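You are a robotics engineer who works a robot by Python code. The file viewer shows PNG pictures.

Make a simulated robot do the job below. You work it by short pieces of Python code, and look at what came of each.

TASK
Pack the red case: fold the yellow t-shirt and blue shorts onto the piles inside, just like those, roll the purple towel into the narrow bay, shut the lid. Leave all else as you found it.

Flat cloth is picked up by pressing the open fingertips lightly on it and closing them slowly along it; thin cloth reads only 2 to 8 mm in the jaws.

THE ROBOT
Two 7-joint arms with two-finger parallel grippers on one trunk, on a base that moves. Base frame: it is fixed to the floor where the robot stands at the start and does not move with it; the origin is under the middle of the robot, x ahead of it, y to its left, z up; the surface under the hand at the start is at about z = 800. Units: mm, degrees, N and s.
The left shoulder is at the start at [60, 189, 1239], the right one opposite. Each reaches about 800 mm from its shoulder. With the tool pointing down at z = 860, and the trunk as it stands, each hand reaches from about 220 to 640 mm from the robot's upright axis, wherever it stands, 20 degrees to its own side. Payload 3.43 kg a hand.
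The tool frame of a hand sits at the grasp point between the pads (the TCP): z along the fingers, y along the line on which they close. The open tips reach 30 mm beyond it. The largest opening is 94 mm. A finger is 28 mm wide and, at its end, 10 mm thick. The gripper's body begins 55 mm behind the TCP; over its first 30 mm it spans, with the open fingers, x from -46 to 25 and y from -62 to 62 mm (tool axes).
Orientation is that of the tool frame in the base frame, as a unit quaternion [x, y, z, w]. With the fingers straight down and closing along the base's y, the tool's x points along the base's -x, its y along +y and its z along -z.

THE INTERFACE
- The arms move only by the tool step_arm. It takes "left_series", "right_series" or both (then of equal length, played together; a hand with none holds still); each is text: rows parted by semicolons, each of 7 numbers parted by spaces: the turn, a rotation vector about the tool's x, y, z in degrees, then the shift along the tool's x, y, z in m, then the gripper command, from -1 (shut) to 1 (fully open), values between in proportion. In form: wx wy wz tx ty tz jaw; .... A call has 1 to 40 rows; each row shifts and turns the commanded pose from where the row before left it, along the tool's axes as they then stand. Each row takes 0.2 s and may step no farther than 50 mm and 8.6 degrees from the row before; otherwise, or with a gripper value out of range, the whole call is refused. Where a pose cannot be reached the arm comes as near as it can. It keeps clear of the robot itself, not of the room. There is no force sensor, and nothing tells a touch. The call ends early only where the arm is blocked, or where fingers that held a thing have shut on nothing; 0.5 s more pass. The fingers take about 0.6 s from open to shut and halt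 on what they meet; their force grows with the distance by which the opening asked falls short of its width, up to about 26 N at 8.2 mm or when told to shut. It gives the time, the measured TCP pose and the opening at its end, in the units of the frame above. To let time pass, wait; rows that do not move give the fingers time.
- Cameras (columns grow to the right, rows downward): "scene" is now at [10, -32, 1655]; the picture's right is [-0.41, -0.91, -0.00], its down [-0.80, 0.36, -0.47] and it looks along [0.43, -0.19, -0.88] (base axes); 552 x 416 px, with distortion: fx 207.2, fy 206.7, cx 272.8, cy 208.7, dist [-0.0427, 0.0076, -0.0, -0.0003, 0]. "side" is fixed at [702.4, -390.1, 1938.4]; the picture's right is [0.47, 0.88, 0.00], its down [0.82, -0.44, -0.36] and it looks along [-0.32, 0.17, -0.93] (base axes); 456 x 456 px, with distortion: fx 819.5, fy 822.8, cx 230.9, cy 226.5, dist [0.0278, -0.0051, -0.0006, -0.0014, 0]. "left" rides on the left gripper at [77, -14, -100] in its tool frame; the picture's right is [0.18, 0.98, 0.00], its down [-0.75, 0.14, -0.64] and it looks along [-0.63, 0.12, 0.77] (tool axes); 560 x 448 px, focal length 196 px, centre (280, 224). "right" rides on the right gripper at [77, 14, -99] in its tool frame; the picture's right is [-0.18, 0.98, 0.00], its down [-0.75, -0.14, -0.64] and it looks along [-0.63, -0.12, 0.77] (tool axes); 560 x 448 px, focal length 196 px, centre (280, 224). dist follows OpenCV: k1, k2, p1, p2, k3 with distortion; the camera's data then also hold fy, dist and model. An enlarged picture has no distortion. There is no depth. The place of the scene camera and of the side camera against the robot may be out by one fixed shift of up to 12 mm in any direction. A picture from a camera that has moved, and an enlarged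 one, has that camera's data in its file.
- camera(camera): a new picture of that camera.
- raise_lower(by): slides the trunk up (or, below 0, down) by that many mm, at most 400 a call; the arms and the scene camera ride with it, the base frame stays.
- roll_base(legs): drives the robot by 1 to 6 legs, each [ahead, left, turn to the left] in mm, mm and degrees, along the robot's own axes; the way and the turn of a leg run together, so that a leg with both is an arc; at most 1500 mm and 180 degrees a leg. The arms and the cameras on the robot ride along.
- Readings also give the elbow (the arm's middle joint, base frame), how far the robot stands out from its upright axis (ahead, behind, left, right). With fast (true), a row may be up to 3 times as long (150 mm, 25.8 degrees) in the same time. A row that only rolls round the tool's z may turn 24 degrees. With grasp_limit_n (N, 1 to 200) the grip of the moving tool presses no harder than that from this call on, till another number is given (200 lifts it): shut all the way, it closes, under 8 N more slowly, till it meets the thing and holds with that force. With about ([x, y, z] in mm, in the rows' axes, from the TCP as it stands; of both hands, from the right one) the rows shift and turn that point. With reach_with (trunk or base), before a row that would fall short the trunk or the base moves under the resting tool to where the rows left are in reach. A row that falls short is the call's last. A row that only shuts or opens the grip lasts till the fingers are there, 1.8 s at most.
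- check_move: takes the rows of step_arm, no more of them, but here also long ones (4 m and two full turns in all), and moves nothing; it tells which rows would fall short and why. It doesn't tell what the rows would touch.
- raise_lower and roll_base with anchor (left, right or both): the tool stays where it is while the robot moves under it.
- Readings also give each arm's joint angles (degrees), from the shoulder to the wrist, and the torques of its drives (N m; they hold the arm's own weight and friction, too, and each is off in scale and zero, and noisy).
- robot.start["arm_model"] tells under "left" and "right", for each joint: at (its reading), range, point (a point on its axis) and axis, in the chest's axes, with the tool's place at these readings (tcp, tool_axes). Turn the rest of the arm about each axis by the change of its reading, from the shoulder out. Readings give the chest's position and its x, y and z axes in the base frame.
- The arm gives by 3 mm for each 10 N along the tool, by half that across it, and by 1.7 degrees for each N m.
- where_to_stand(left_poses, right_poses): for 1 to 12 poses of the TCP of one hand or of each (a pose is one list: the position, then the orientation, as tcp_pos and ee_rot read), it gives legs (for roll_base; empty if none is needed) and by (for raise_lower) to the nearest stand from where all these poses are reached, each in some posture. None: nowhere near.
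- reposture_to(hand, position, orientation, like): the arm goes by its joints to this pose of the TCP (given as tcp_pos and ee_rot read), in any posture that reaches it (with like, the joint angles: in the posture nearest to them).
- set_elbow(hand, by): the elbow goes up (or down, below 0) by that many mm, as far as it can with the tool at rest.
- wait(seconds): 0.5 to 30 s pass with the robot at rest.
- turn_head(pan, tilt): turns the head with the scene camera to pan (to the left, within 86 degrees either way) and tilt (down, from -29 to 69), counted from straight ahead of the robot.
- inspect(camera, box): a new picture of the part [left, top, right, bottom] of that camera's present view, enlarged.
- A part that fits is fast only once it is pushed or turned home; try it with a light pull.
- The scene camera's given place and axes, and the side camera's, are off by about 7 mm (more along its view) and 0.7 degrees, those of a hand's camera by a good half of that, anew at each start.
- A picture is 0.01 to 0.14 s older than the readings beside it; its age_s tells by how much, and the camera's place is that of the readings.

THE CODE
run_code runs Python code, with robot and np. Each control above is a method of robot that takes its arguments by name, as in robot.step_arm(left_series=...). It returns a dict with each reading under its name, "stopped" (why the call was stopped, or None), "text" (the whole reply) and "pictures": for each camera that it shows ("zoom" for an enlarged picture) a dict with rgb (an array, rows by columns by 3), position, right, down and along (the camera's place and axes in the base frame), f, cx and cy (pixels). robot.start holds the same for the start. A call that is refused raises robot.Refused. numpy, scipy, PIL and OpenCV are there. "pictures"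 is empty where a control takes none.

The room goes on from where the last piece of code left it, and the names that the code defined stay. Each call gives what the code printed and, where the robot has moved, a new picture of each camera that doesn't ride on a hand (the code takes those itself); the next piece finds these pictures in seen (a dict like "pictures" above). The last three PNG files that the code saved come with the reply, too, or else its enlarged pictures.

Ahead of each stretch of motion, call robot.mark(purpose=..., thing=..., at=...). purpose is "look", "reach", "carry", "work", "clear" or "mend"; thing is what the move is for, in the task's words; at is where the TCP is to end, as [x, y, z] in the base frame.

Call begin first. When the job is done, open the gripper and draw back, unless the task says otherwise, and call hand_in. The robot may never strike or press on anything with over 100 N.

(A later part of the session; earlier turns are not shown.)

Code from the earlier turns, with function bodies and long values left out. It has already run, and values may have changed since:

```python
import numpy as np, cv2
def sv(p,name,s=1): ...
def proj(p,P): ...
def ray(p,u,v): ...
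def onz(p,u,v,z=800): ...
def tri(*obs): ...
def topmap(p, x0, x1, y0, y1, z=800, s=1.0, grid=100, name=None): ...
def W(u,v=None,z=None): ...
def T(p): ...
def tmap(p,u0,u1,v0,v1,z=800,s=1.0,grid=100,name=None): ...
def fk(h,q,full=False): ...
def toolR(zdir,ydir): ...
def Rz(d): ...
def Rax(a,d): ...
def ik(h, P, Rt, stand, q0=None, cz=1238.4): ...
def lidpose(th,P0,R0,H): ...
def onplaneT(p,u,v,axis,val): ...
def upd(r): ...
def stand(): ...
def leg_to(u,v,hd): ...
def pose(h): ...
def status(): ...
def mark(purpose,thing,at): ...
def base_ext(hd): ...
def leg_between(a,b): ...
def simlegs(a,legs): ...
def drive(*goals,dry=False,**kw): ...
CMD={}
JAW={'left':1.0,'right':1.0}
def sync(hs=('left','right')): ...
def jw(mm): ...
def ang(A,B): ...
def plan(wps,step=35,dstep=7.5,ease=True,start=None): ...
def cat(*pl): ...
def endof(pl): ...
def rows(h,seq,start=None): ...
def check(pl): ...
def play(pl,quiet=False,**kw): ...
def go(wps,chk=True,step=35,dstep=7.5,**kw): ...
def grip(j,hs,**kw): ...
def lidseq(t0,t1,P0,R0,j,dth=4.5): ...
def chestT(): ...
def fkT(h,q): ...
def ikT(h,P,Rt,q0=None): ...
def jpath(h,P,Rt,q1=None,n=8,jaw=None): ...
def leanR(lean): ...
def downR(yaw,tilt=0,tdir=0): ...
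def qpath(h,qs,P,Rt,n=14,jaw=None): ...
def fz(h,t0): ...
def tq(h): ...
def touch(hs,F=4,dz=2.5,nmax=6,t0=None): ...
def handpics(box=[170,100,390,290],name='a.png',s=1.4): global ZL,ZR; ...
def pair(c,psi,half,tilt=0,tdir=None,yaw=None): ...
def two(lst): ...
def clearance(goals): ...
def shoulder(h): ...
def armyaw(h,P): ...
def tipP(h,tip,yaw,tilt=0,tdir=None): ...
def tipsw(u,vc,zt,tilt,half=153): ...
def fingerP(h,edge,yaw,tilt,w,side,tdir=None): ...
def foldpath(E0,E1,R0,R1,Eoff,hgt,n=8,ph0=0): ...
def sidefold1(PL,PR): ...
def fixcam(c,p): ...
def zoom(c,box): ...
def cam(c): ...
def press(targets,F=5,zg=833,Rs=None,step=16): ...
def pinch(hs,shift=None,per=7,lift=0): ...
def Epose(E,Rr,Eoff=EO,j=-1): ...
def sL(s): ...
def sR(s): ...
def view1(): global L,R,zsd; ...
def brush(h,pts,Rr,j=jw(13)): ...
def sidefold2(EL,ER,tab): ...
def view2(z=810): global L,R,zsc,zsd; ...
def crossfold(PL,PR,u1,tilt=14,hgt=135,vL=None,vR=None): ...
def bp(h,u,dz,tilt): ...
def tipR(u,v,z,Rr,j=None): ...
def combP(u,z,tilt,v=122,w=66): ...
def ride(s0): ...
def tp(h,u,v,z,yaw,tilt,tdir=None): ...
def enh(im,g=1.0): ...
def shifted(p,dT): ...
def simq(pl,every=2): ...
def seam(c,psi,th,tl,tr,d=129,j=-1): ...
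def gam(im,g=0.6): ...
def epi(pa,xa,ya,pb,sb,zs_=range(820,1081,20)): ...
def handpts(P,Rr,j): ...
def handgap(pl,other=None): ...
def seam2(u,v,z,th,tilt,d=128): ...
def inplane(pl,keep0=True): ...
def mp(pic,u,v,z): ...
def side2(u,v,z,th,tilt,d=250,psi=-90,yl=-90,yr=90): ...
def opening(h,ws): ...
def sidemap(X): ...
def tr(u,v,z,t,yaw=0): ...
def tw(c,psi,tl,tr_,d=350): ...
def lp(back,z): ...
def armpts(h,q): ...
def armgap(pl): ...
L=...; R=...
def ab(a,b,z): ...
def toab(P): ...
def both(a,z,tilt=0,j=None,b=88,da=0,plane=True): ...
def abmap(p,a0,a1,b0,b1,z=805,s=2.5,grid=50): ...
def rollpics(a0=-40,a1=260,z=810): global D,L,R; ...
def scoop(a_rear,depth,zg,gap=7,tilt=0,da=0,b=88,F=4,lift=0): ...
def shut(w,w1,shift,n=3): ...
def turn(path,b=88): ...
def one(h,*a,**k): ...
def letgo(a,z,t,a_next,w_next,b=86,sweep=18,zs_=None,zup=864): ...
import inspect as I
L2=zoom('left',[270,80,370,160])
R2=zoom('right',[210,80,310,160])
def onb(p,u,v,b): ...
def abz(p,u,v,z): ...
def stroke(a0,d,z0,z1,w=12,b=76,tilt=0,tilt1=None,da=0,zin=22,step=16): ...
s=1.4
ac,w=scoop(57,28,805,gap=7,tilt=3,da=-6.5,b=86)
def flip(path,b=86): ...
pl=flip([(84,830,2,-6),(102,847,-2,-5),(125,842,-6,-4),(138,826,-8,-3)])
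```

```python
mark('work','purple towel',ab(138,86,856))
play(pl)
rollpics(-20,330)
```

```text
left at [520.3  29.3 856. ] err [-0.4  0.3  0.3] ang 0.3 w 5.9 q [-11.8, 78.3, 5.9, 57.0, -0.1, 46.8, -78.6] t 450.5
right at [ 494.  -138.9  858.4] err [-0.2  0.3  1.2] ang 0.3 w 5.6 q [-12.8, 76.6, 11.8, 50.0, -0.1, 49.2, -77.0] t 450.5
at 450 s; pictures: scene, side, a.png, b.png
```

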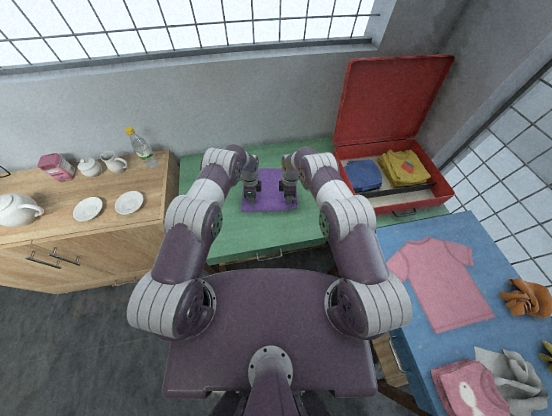

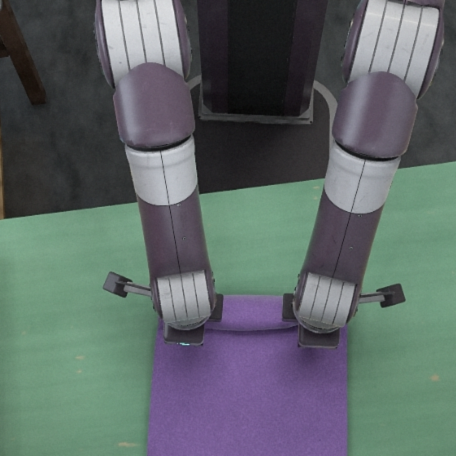

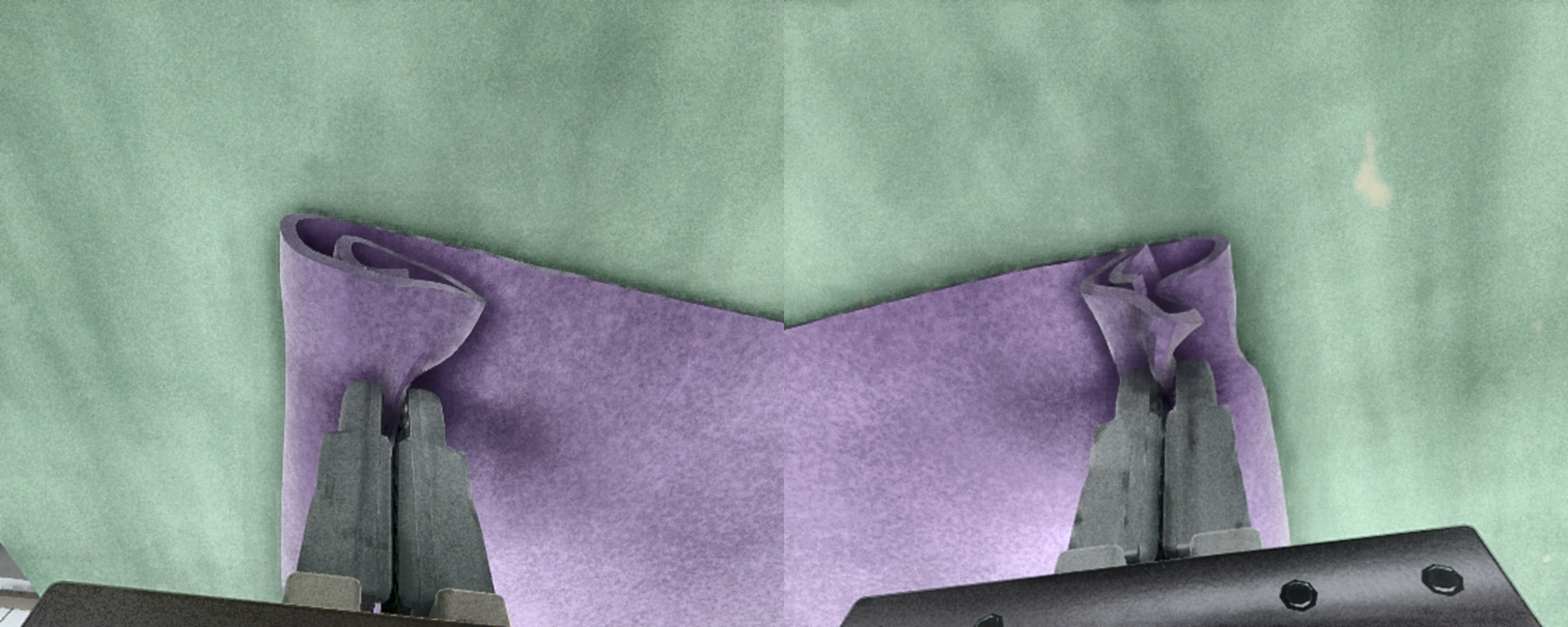

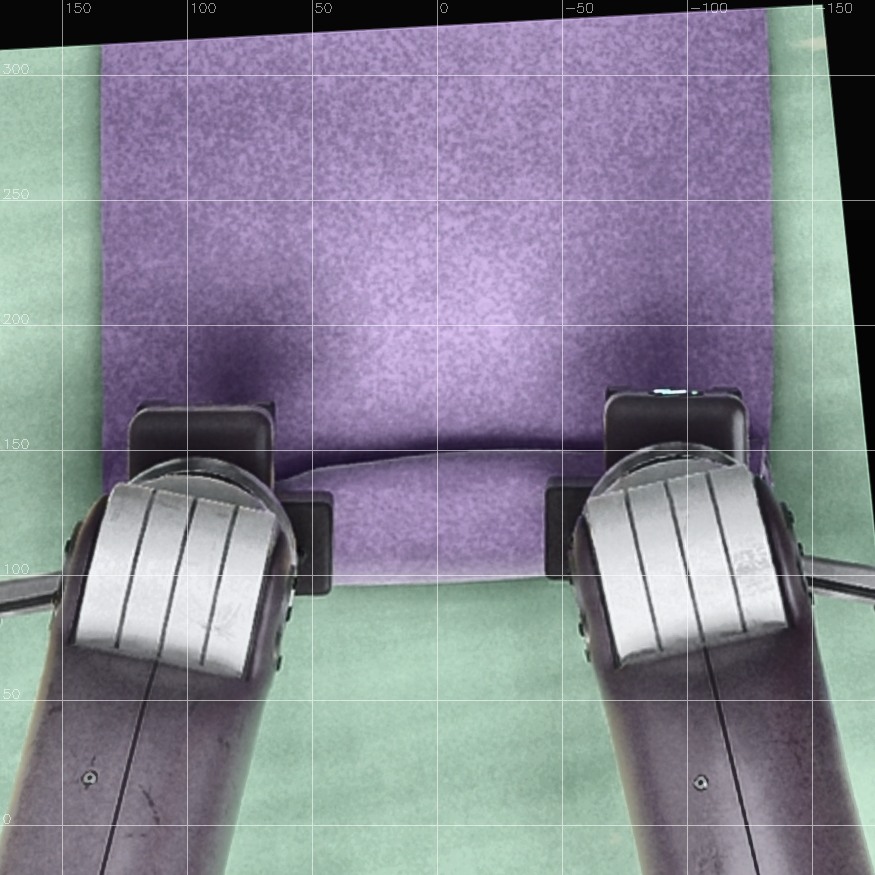

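```python
def ends(bl=(250,95,370,191),br=(210,95,330,191)):
    global L2,R2
    L2=zoom('left',bl);R2=zoom('right',br);sv(np.hstack([gam(L2['rgb']),gam(R2['rgb'])]),'c.png',1.4)
ends((220,100,340,196),(235,100,355,196))
```

```text
at 450 s; pictures: c.png
```

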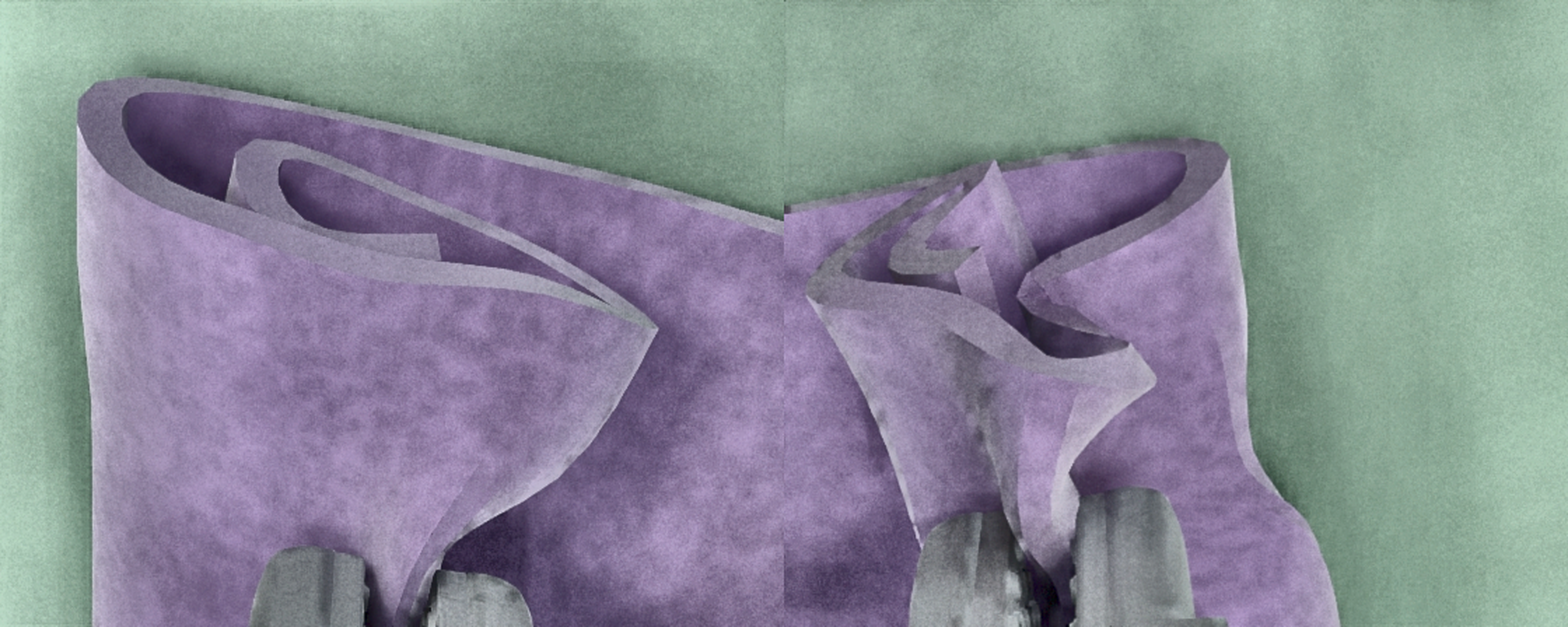

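```python
def letgo2(a,z,t,a_next,w_next,b=86,da=0,sweep=20,w=40,dz=2,zup=866):
    p0=two([both(a+5,z,t,jw(18),b,da)])
    ac=a+(w-6)/2
    p1=inplane(plan(two([both(ac+3,z,t*0.8,jw(w),b,da),both(ac+sweep,z+dz,t*0.4,jw(w),b,da),both(ac+sweep,z+24,0,jw(w),b,da),both((ac+sweep+a_next)/2,zup,2,jw(w_next),b),both(a_next,zup-6,3,jw(w_next),b)]),step=18,start=endof(p0)))
    return cat(p0,p1)
pl=letgo2(138,826,-8,112,40,da=-3)
print(check(pl),handgap(pl))
mark('clear','purple towel',ab(112,86,890))
play(pl)
rollpics(-20,330)
ends((235,75,355,171),(215,75,335,171))
```

```text
10 rows: every row is in reach
True [48, 49, 51, 54, 56, 57, 57, 58, 59, 59]
left at [492.8  35.4 890.1] err [-0.1 -0.3  0.1] ang 0.3 w 40.3 q [-12.5, 58.8, 16.6, 78.9, -0.5, 22.7, -77.7] t 452.7
right at [ 460.3 -133.7  891.2] err [ 0.3  0.1 -0.3] ang 0.3 w 40.6 q [-13.5, 54.5, 25.5, 72.6, 0.2, 24.2, -76.2] t 452.7
at 453 s; pictures: scene, side, a.png, b.png, c.png
```

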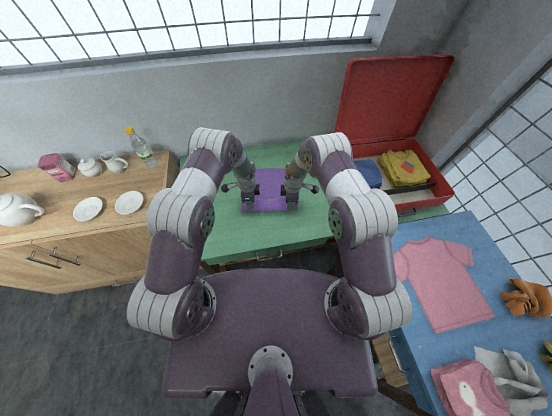

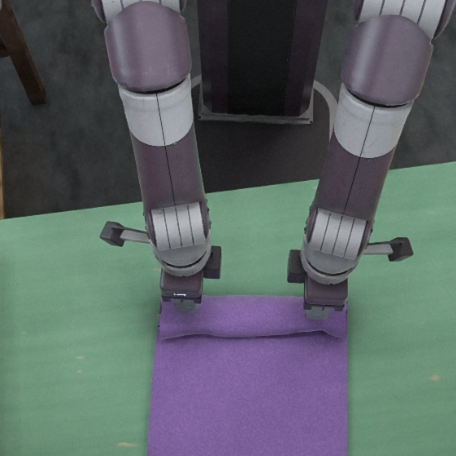

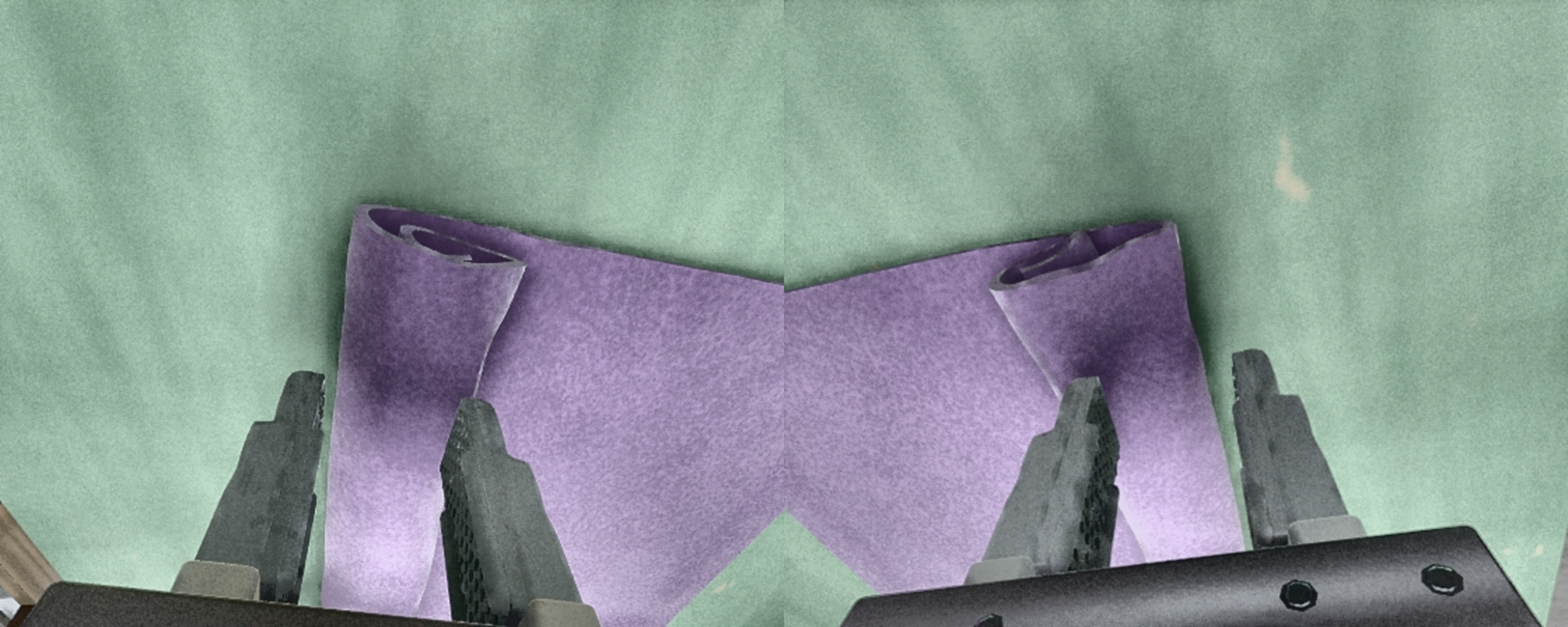

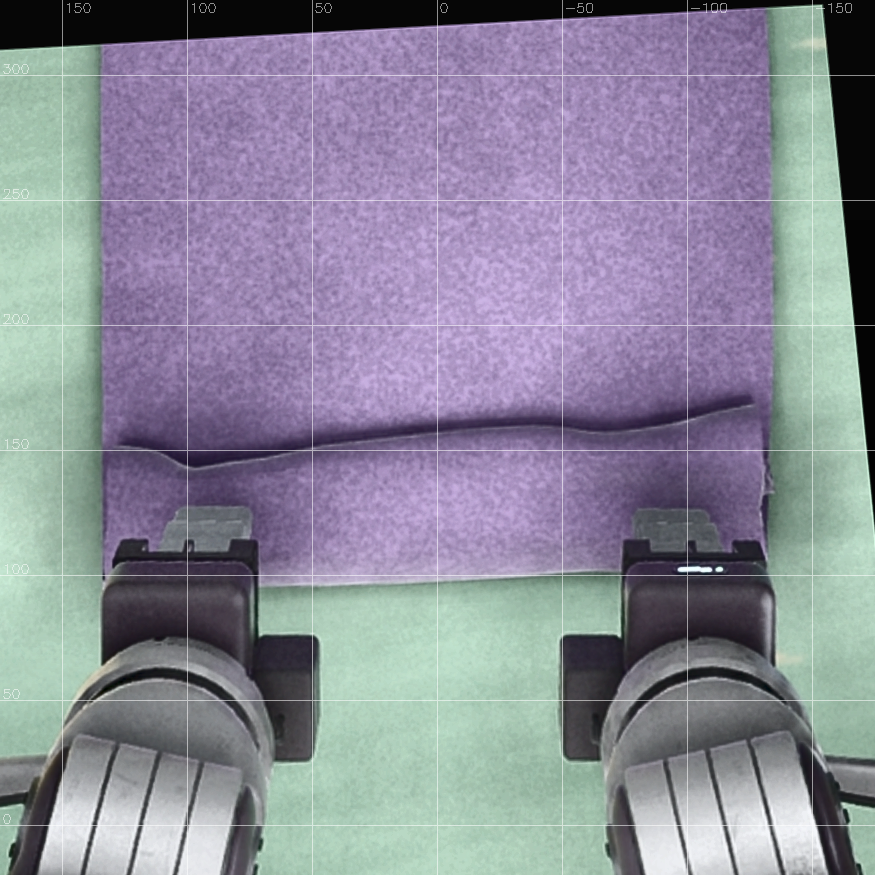

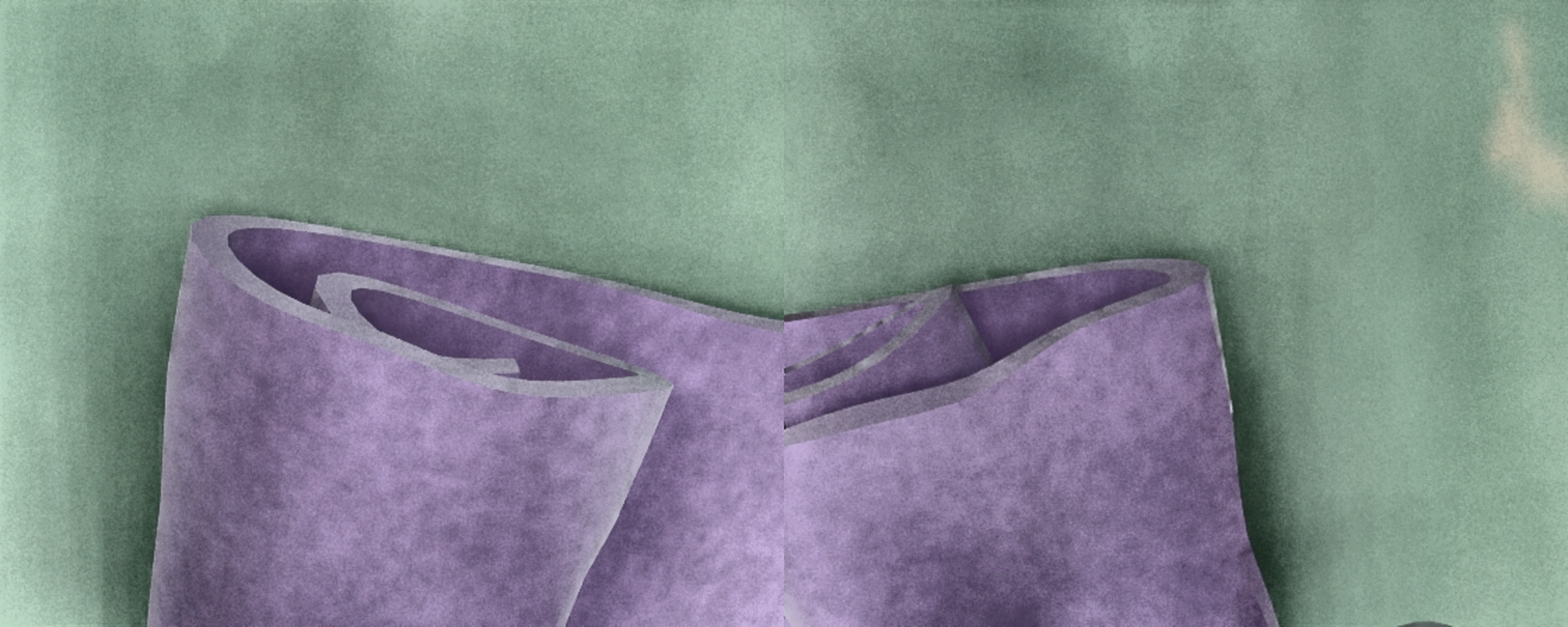

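```python
def purple(im):
    im=cv2.GaussianBlur(im,(0,0),1.2).astype(float);return (im[...,0]+im[...,2])/2-im[...,1]>3
def rear(p,b,z=813,a0=0,a1=260):
    A=np.arange(a0,a1,0.5);m=purple(p['rgb']);uv=proj(p,np.array([W(ab(a,b,z)) for a in A])).round().astype(int)
    ok=(uv[:,0]>=0)&(uv[:,0]<m.shape[1])&(uv[:,1]>=0)&(uv[:,1]<m.shape[0]);v=np.zeros(len(A),bool);v[ok]=m[uv[ok,1],uv[ok,0]]
    v=np.convolve(v,np.ones(10),'valid')>=10
    return A[np.argmax(v)] if v.any() else None
print('L',[rear(L,b) for b in(125,110,95,86,75,60)]);print('R',[rear(R,-b) for b in(120,110,95,86,75,60)])
```

```text
L [np.float64(93.0), np.float64(93.5), np.float64(94.0), np.float64(94.0), np.float64(94.5), np.float64(95.0)]
R [np.float64(106.0), np.float64(106.0), np.float64(106.5), np.float64(105.0), np.float64(104.5), np.float64(104.5)]
at 453 s; pictures: none, as the robot has not moved
```

```python
mark('reach','purple towel',ab(112,86,838))
ac,w=scoop(99.5,32,808,gap=7,tilt=5,da=-5.5,b=86)
mark('work','purple towel',ab(125,86,838))
play(shut(w,14,13,4))
rollpics(-20,330)
ends((230,100,350,196),(215,100,335,196))
```

```text
{'left': 'err 2.1 F 5.1', 'right': 'err 3.1 F 7.3'}
left at [498.6  34.6 840.1] err [-0.7 -0.   2.2] ang 0.2 w 6.9 q [-12.2, 67.0, 17.2, 72.5, -0.2, 18.0, -78.2] t 455.2
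right at [ 476.2 -137.3  843.4] err [-0.9  0.1  4. ] ang 0.3 w 6.3 q [-12.9, 64.9, 23.9, 63.9, 0.6, 22.2, -77.3] t 455.2
at 455 s; pictures: scene, side, a.png, b.png, c.png
```

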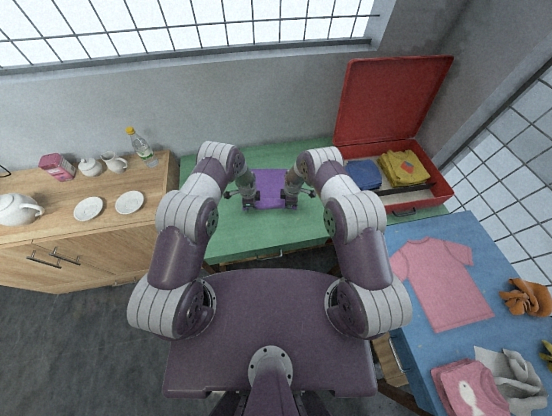

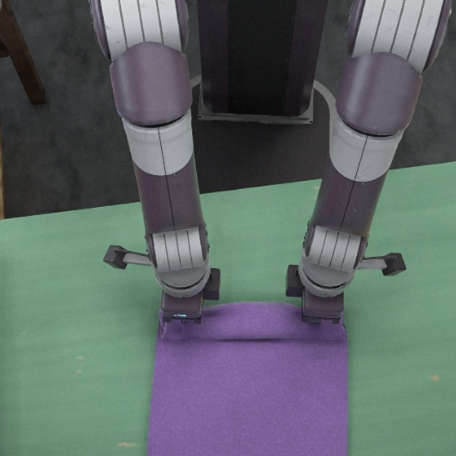

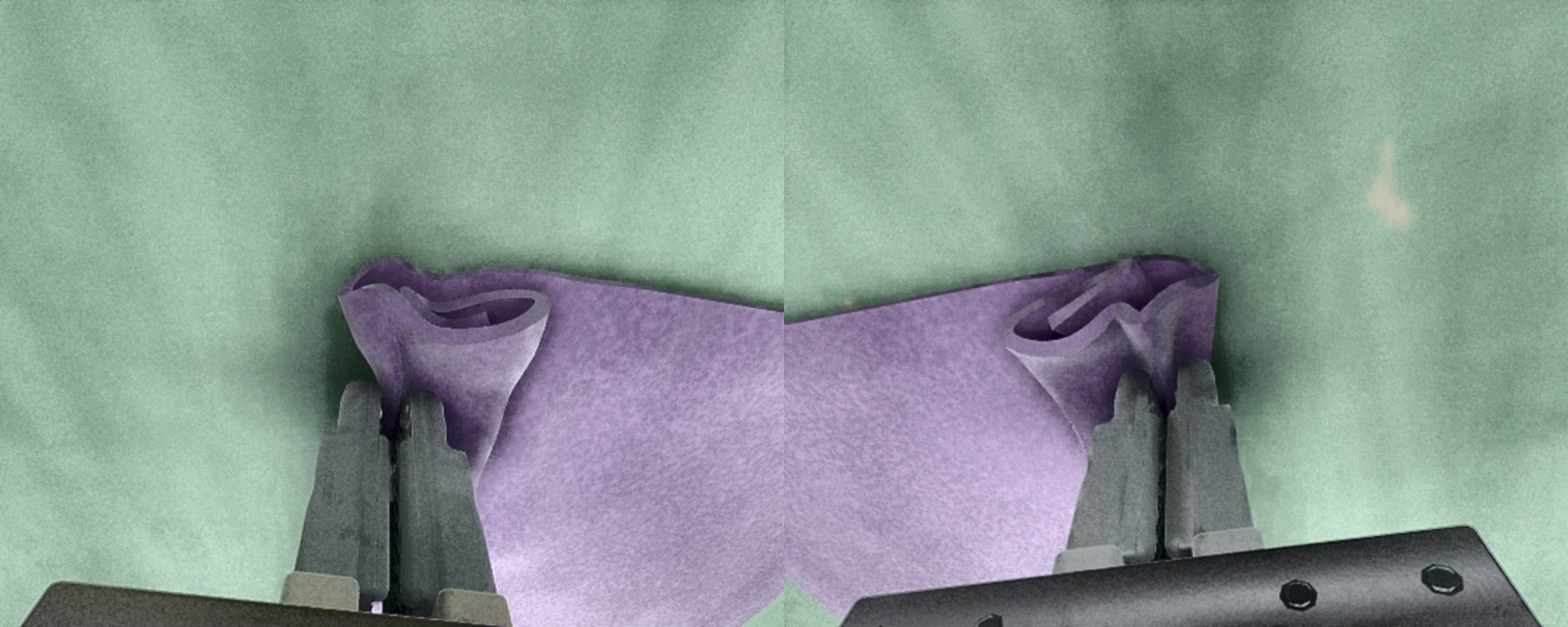

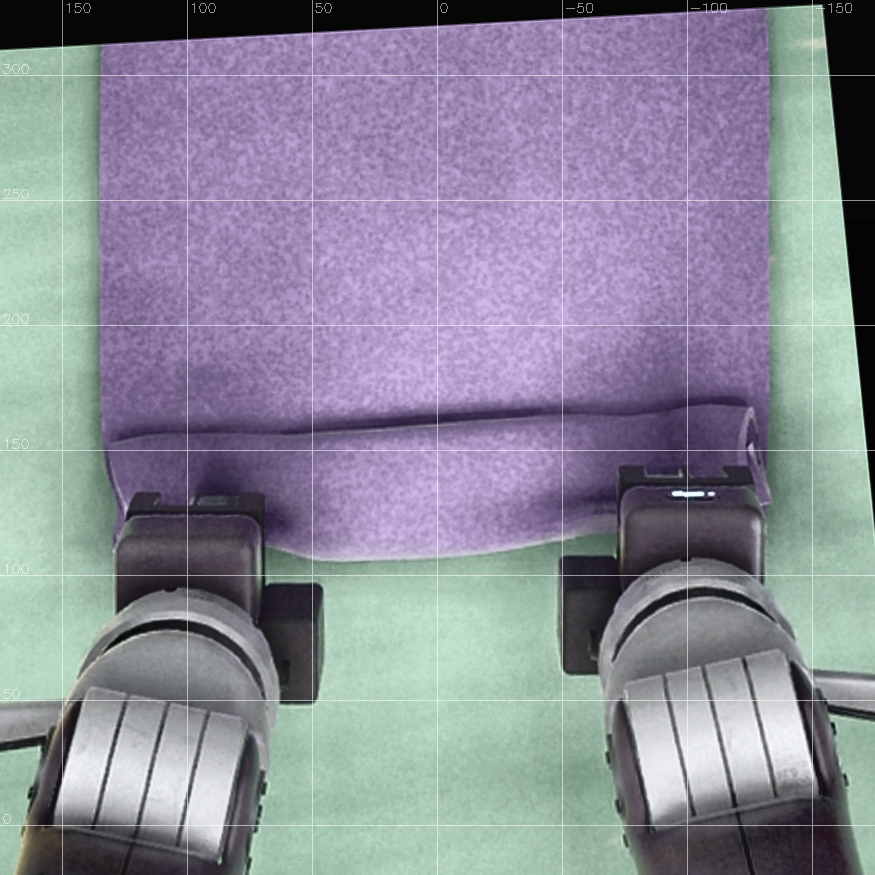

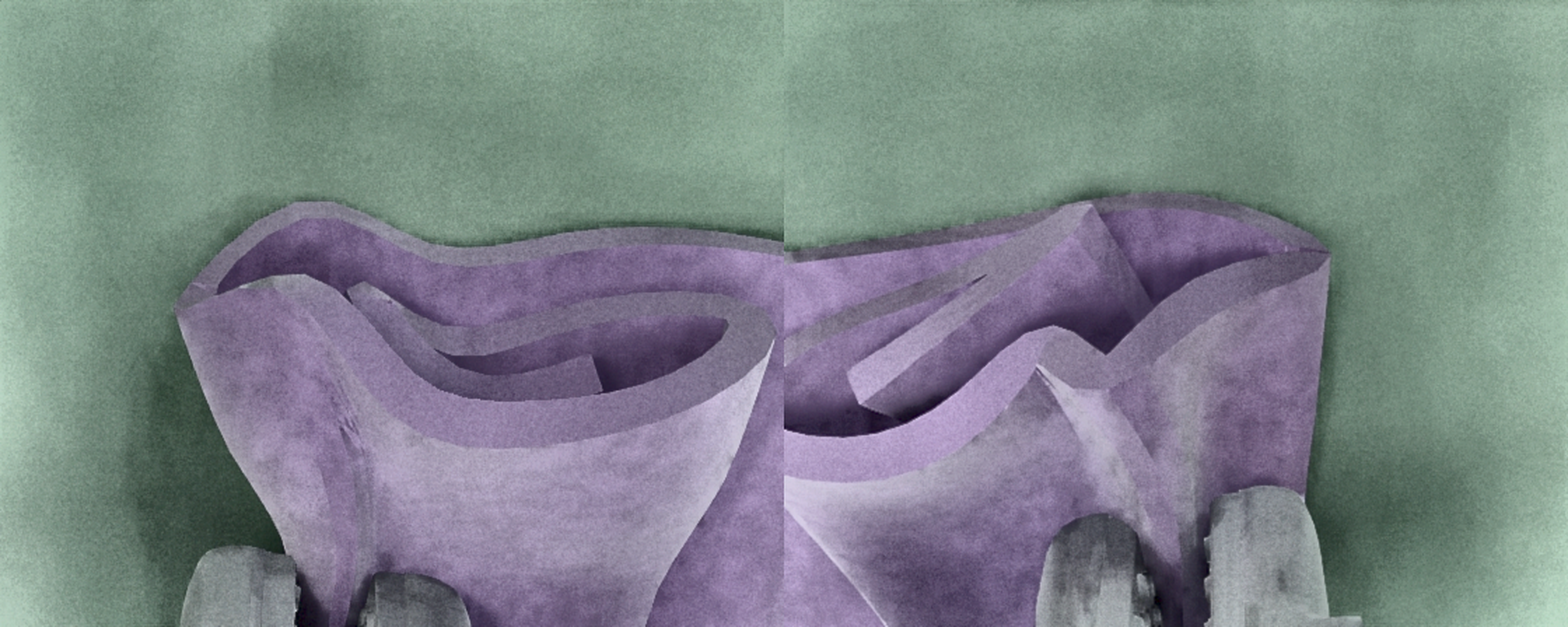

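```python
p0=flip([(120,815,5,-5.5),(80,817,8,-5)])
p1=inplane(plan(two([both(a,z,t,-1,86,da) for a,z,t,da in [(86,833,5,-5),(105,844,-2,-4.5),(123,840,-7,-4),(133,829,-9,-4)]]),step=16,start=endof(p0)))
pl=cat(p0,p1)
print(check(pl),handgap(pl))
mark('work','purple towel',ab(137,86,858))
play(pl)
rollpics(-20,340)
ends((230,100,350,196),(215,100,335,196))
```

```text
12 rows: every row is in reach
True [61, 62, 63, 64, 65, 64, 60, 56, 52, 49, 47, 47]
left at [515.3  30.6 859.2] err [-0.1  0.6  0.6] ang 0.2 w 4.3 q [-11.8, 76.7, 7.4, 57.7, 0.0, 46.8, -78.5] t 458.0
right at [ 490.2 -138.1  860.3] err [-0.6  0.3  0.2] ang 0.3 w 4.6 q [-12.8, 76.2, 12.3, 49.8, 0.2, 50.5, -77.0] t 458.0
at 458 s; pictures: scene, side, a.png, b.png, c.png
```

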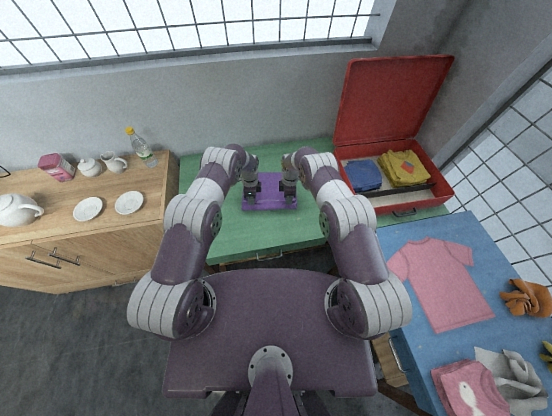

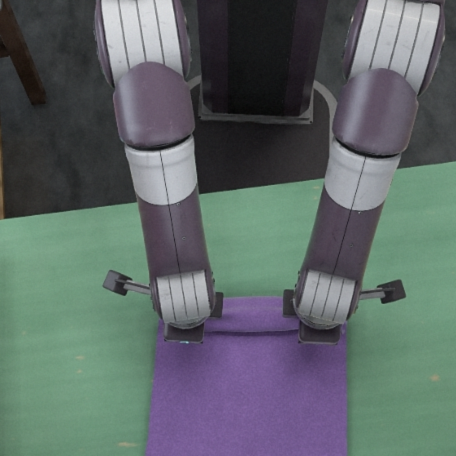

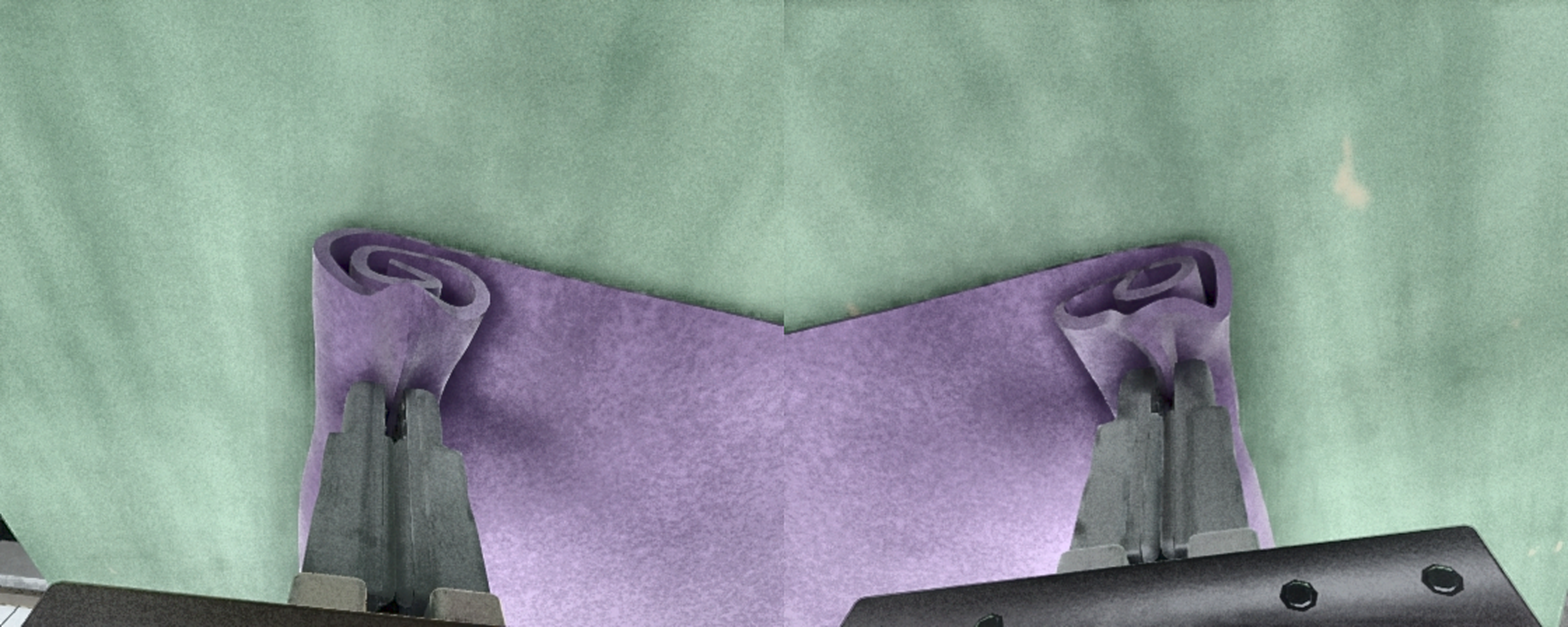

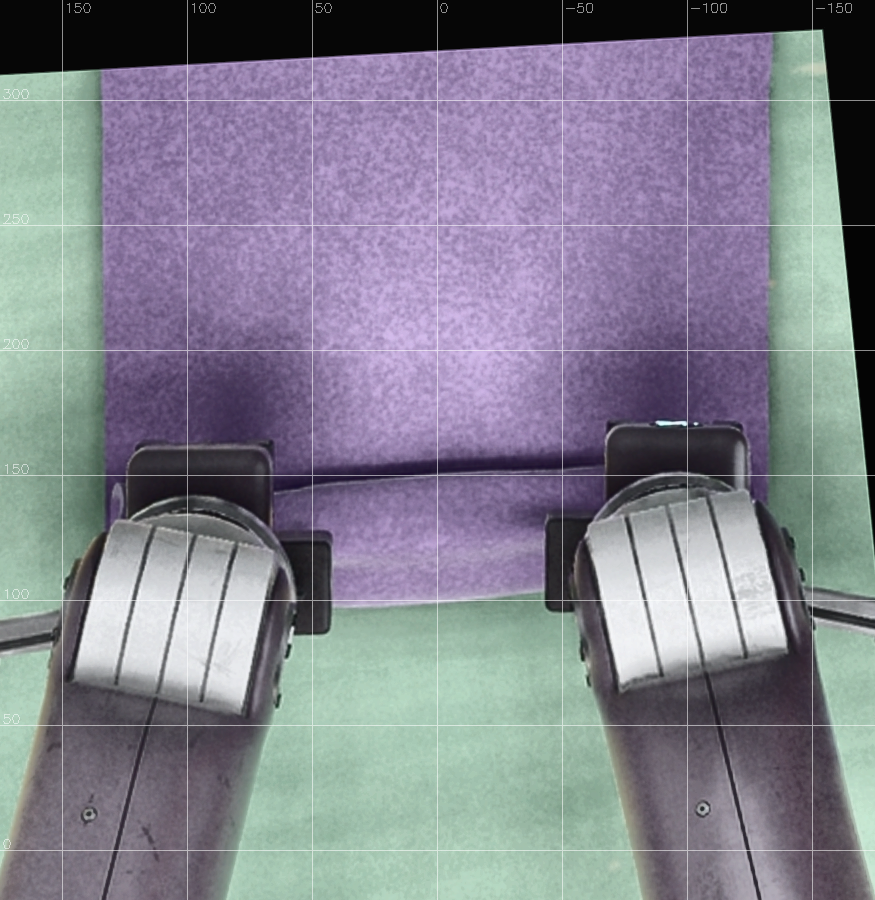

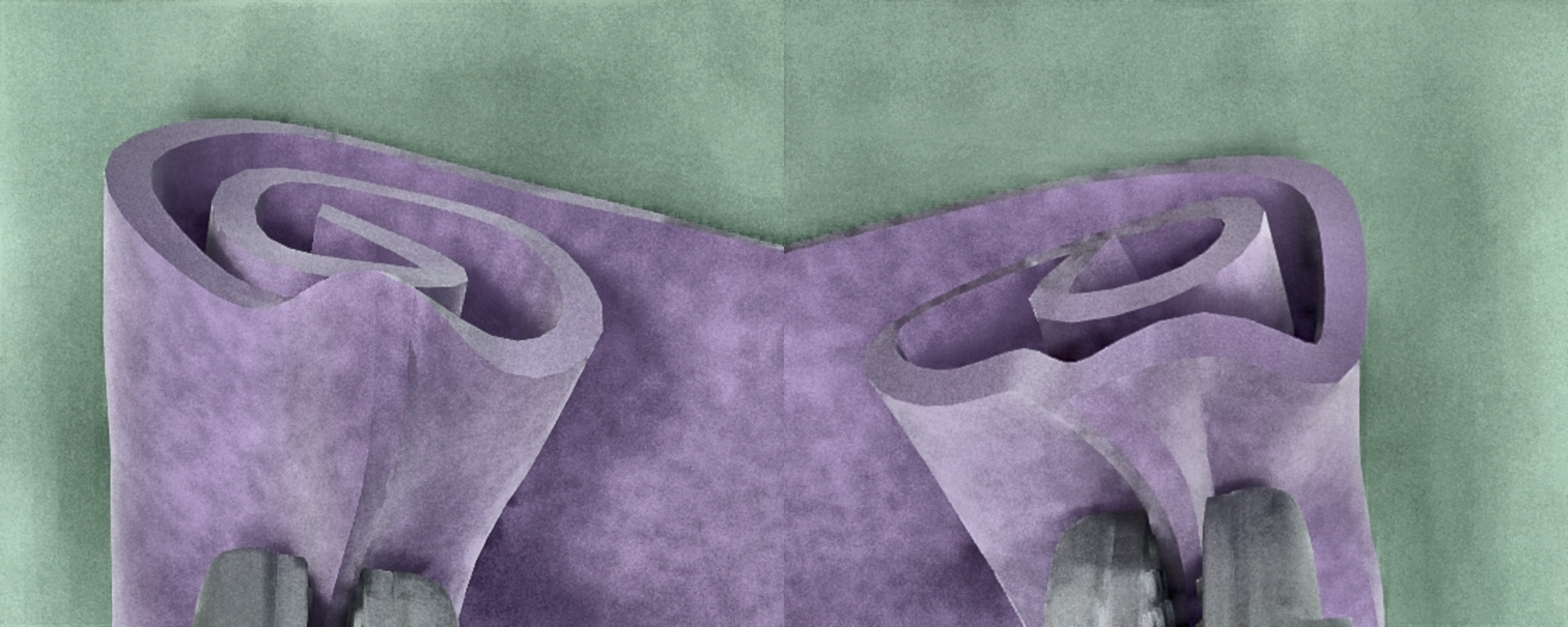

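```python
pl=letgo2(133,829,-9,116,44,da=-4,sweep=20,zup=870)
print(check(pl),handgap(pl))
mark('clear','purple towel',ab(116,86,894))
play(pl)
rollpics(-20,340)
ends((235,80,355,176),(200,80,320,176))
print('L',[rear(L,b) for b in(125,110,95,86,75,60)]);print('R',[rear(R,-b) for b in(120,110,95,86,75,60)])
```

```text
9 rows: every row is in reach
True [47, 48, 51, 54, 56, 57, 58, 58, 59]
left at [497.2  35.  893.6] err [ 0.4  0.1 -0.4] ang 0.2 w 43.2 q [-12.2, 58.2, 17.4, 77.8, 0.2, 23.5, -78.5] t 460.3
right at [ 463.5 -134.7  895.4] err [-0.4 -0.1 -0.1] ang 0.0 w 43.9 q [-13.5, 54.1, 25.7, 71.8, -0.1, 25.3, -76.1] t 460.3
L [np.float64(23.0), np.float64(23.5), np.float64(24.5), np.float64(24.5), np.float64(24.5), np.float64(24.5)]
R [np.float64(32.0), np.float64(32.0), np.float64(32.5), np.float64(32.5), np.float64(33.0), np.float64(32.5)]
at 460 s; pictures: scene, side, a.png, b.png, c.png
```

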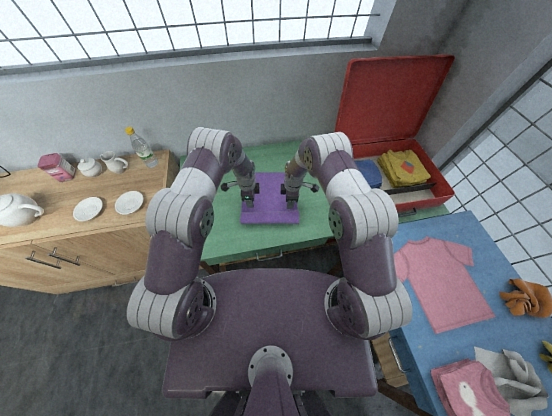

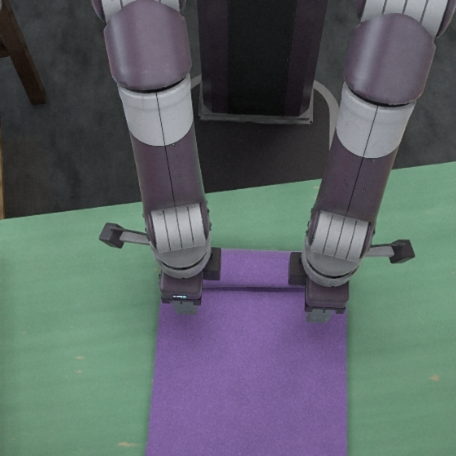

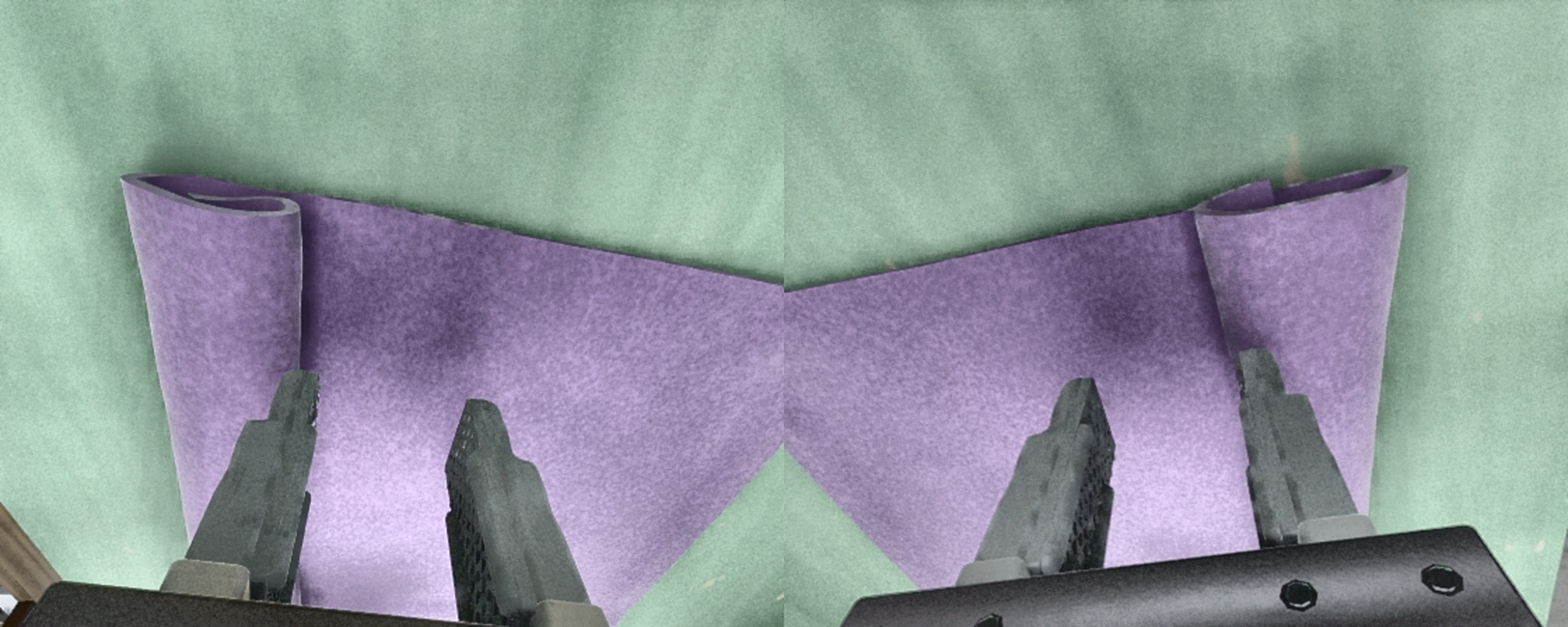

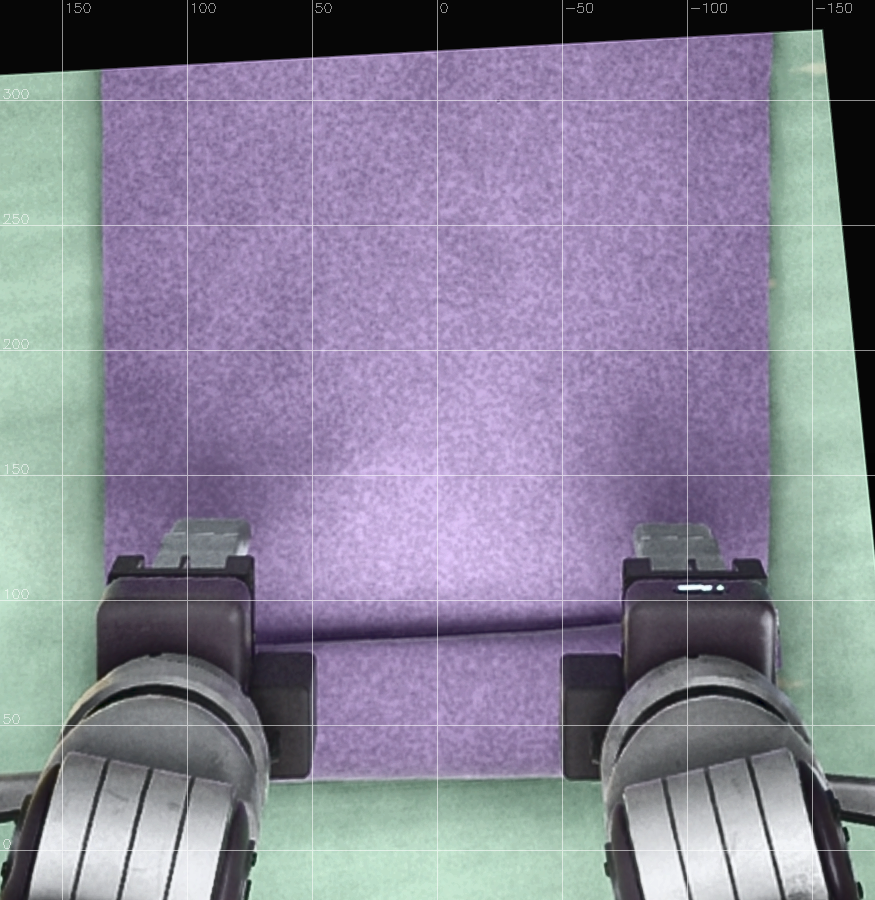

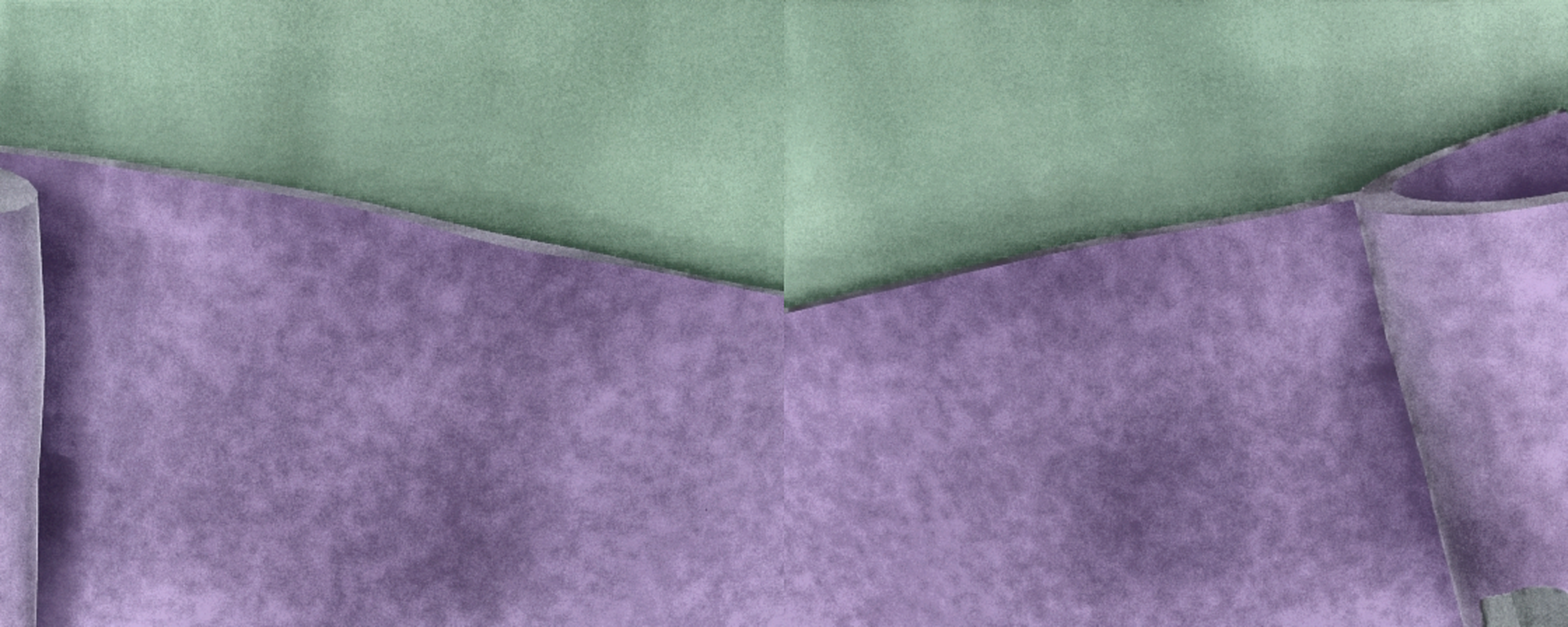

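```python
mark('mend','purple towel',ab(39,86,836))
pl=inplane(plan(two([both(70,858,1,jw(38),86,-4),both(40,838,0,jw(37),86,-4),both(39.5,825,0,jw(37),86,-4),both(39.5,806,0,jw(37),86,-4)]),step=22))
print(check(pl),handgap(pl));play(pl)
mark('work','purple towel',ab(52,86,836))
play(shut(37,10,13,4))
rollpics(-20,340)
```

```text
7 rows: every row is in reach
True [58, 58, 57, 56, 56, 56, 56]
left at [419.   49.6 838.4] err [-0.3 -0.   2.4] ang 0.5 w 37.3 q [-14.7, 58.3, 25.5, 84.9, -0.3, 10.7, -75.5] t 462.3
right at [ 394.1 -120.6  840.6] err [-0.2  0.1  3.1] ang 0.6 w 38.3 q [-15.9, 55.0, 32.9, 77.2, -0.2, 14.2, -73.3] t 462.3
left at [431.   47.7 838.6] err [-1.   0.5  2.6] ang 0.3 w 7.3 q [-14.0, 59.9, 24.0, 82.3, 1.1, 13.8, -77.4] t 463.6
right at [ 405.9 -122.7  840.1] err [-1.1  0.5  2.6] ang 0.1 w 5.0 q [-15.5, 56.9, 31.2, 74.6, -0.2, 17.1, -74.1] t 463.6
at 464 s; pictures: scene, side, a.png, b.png
```

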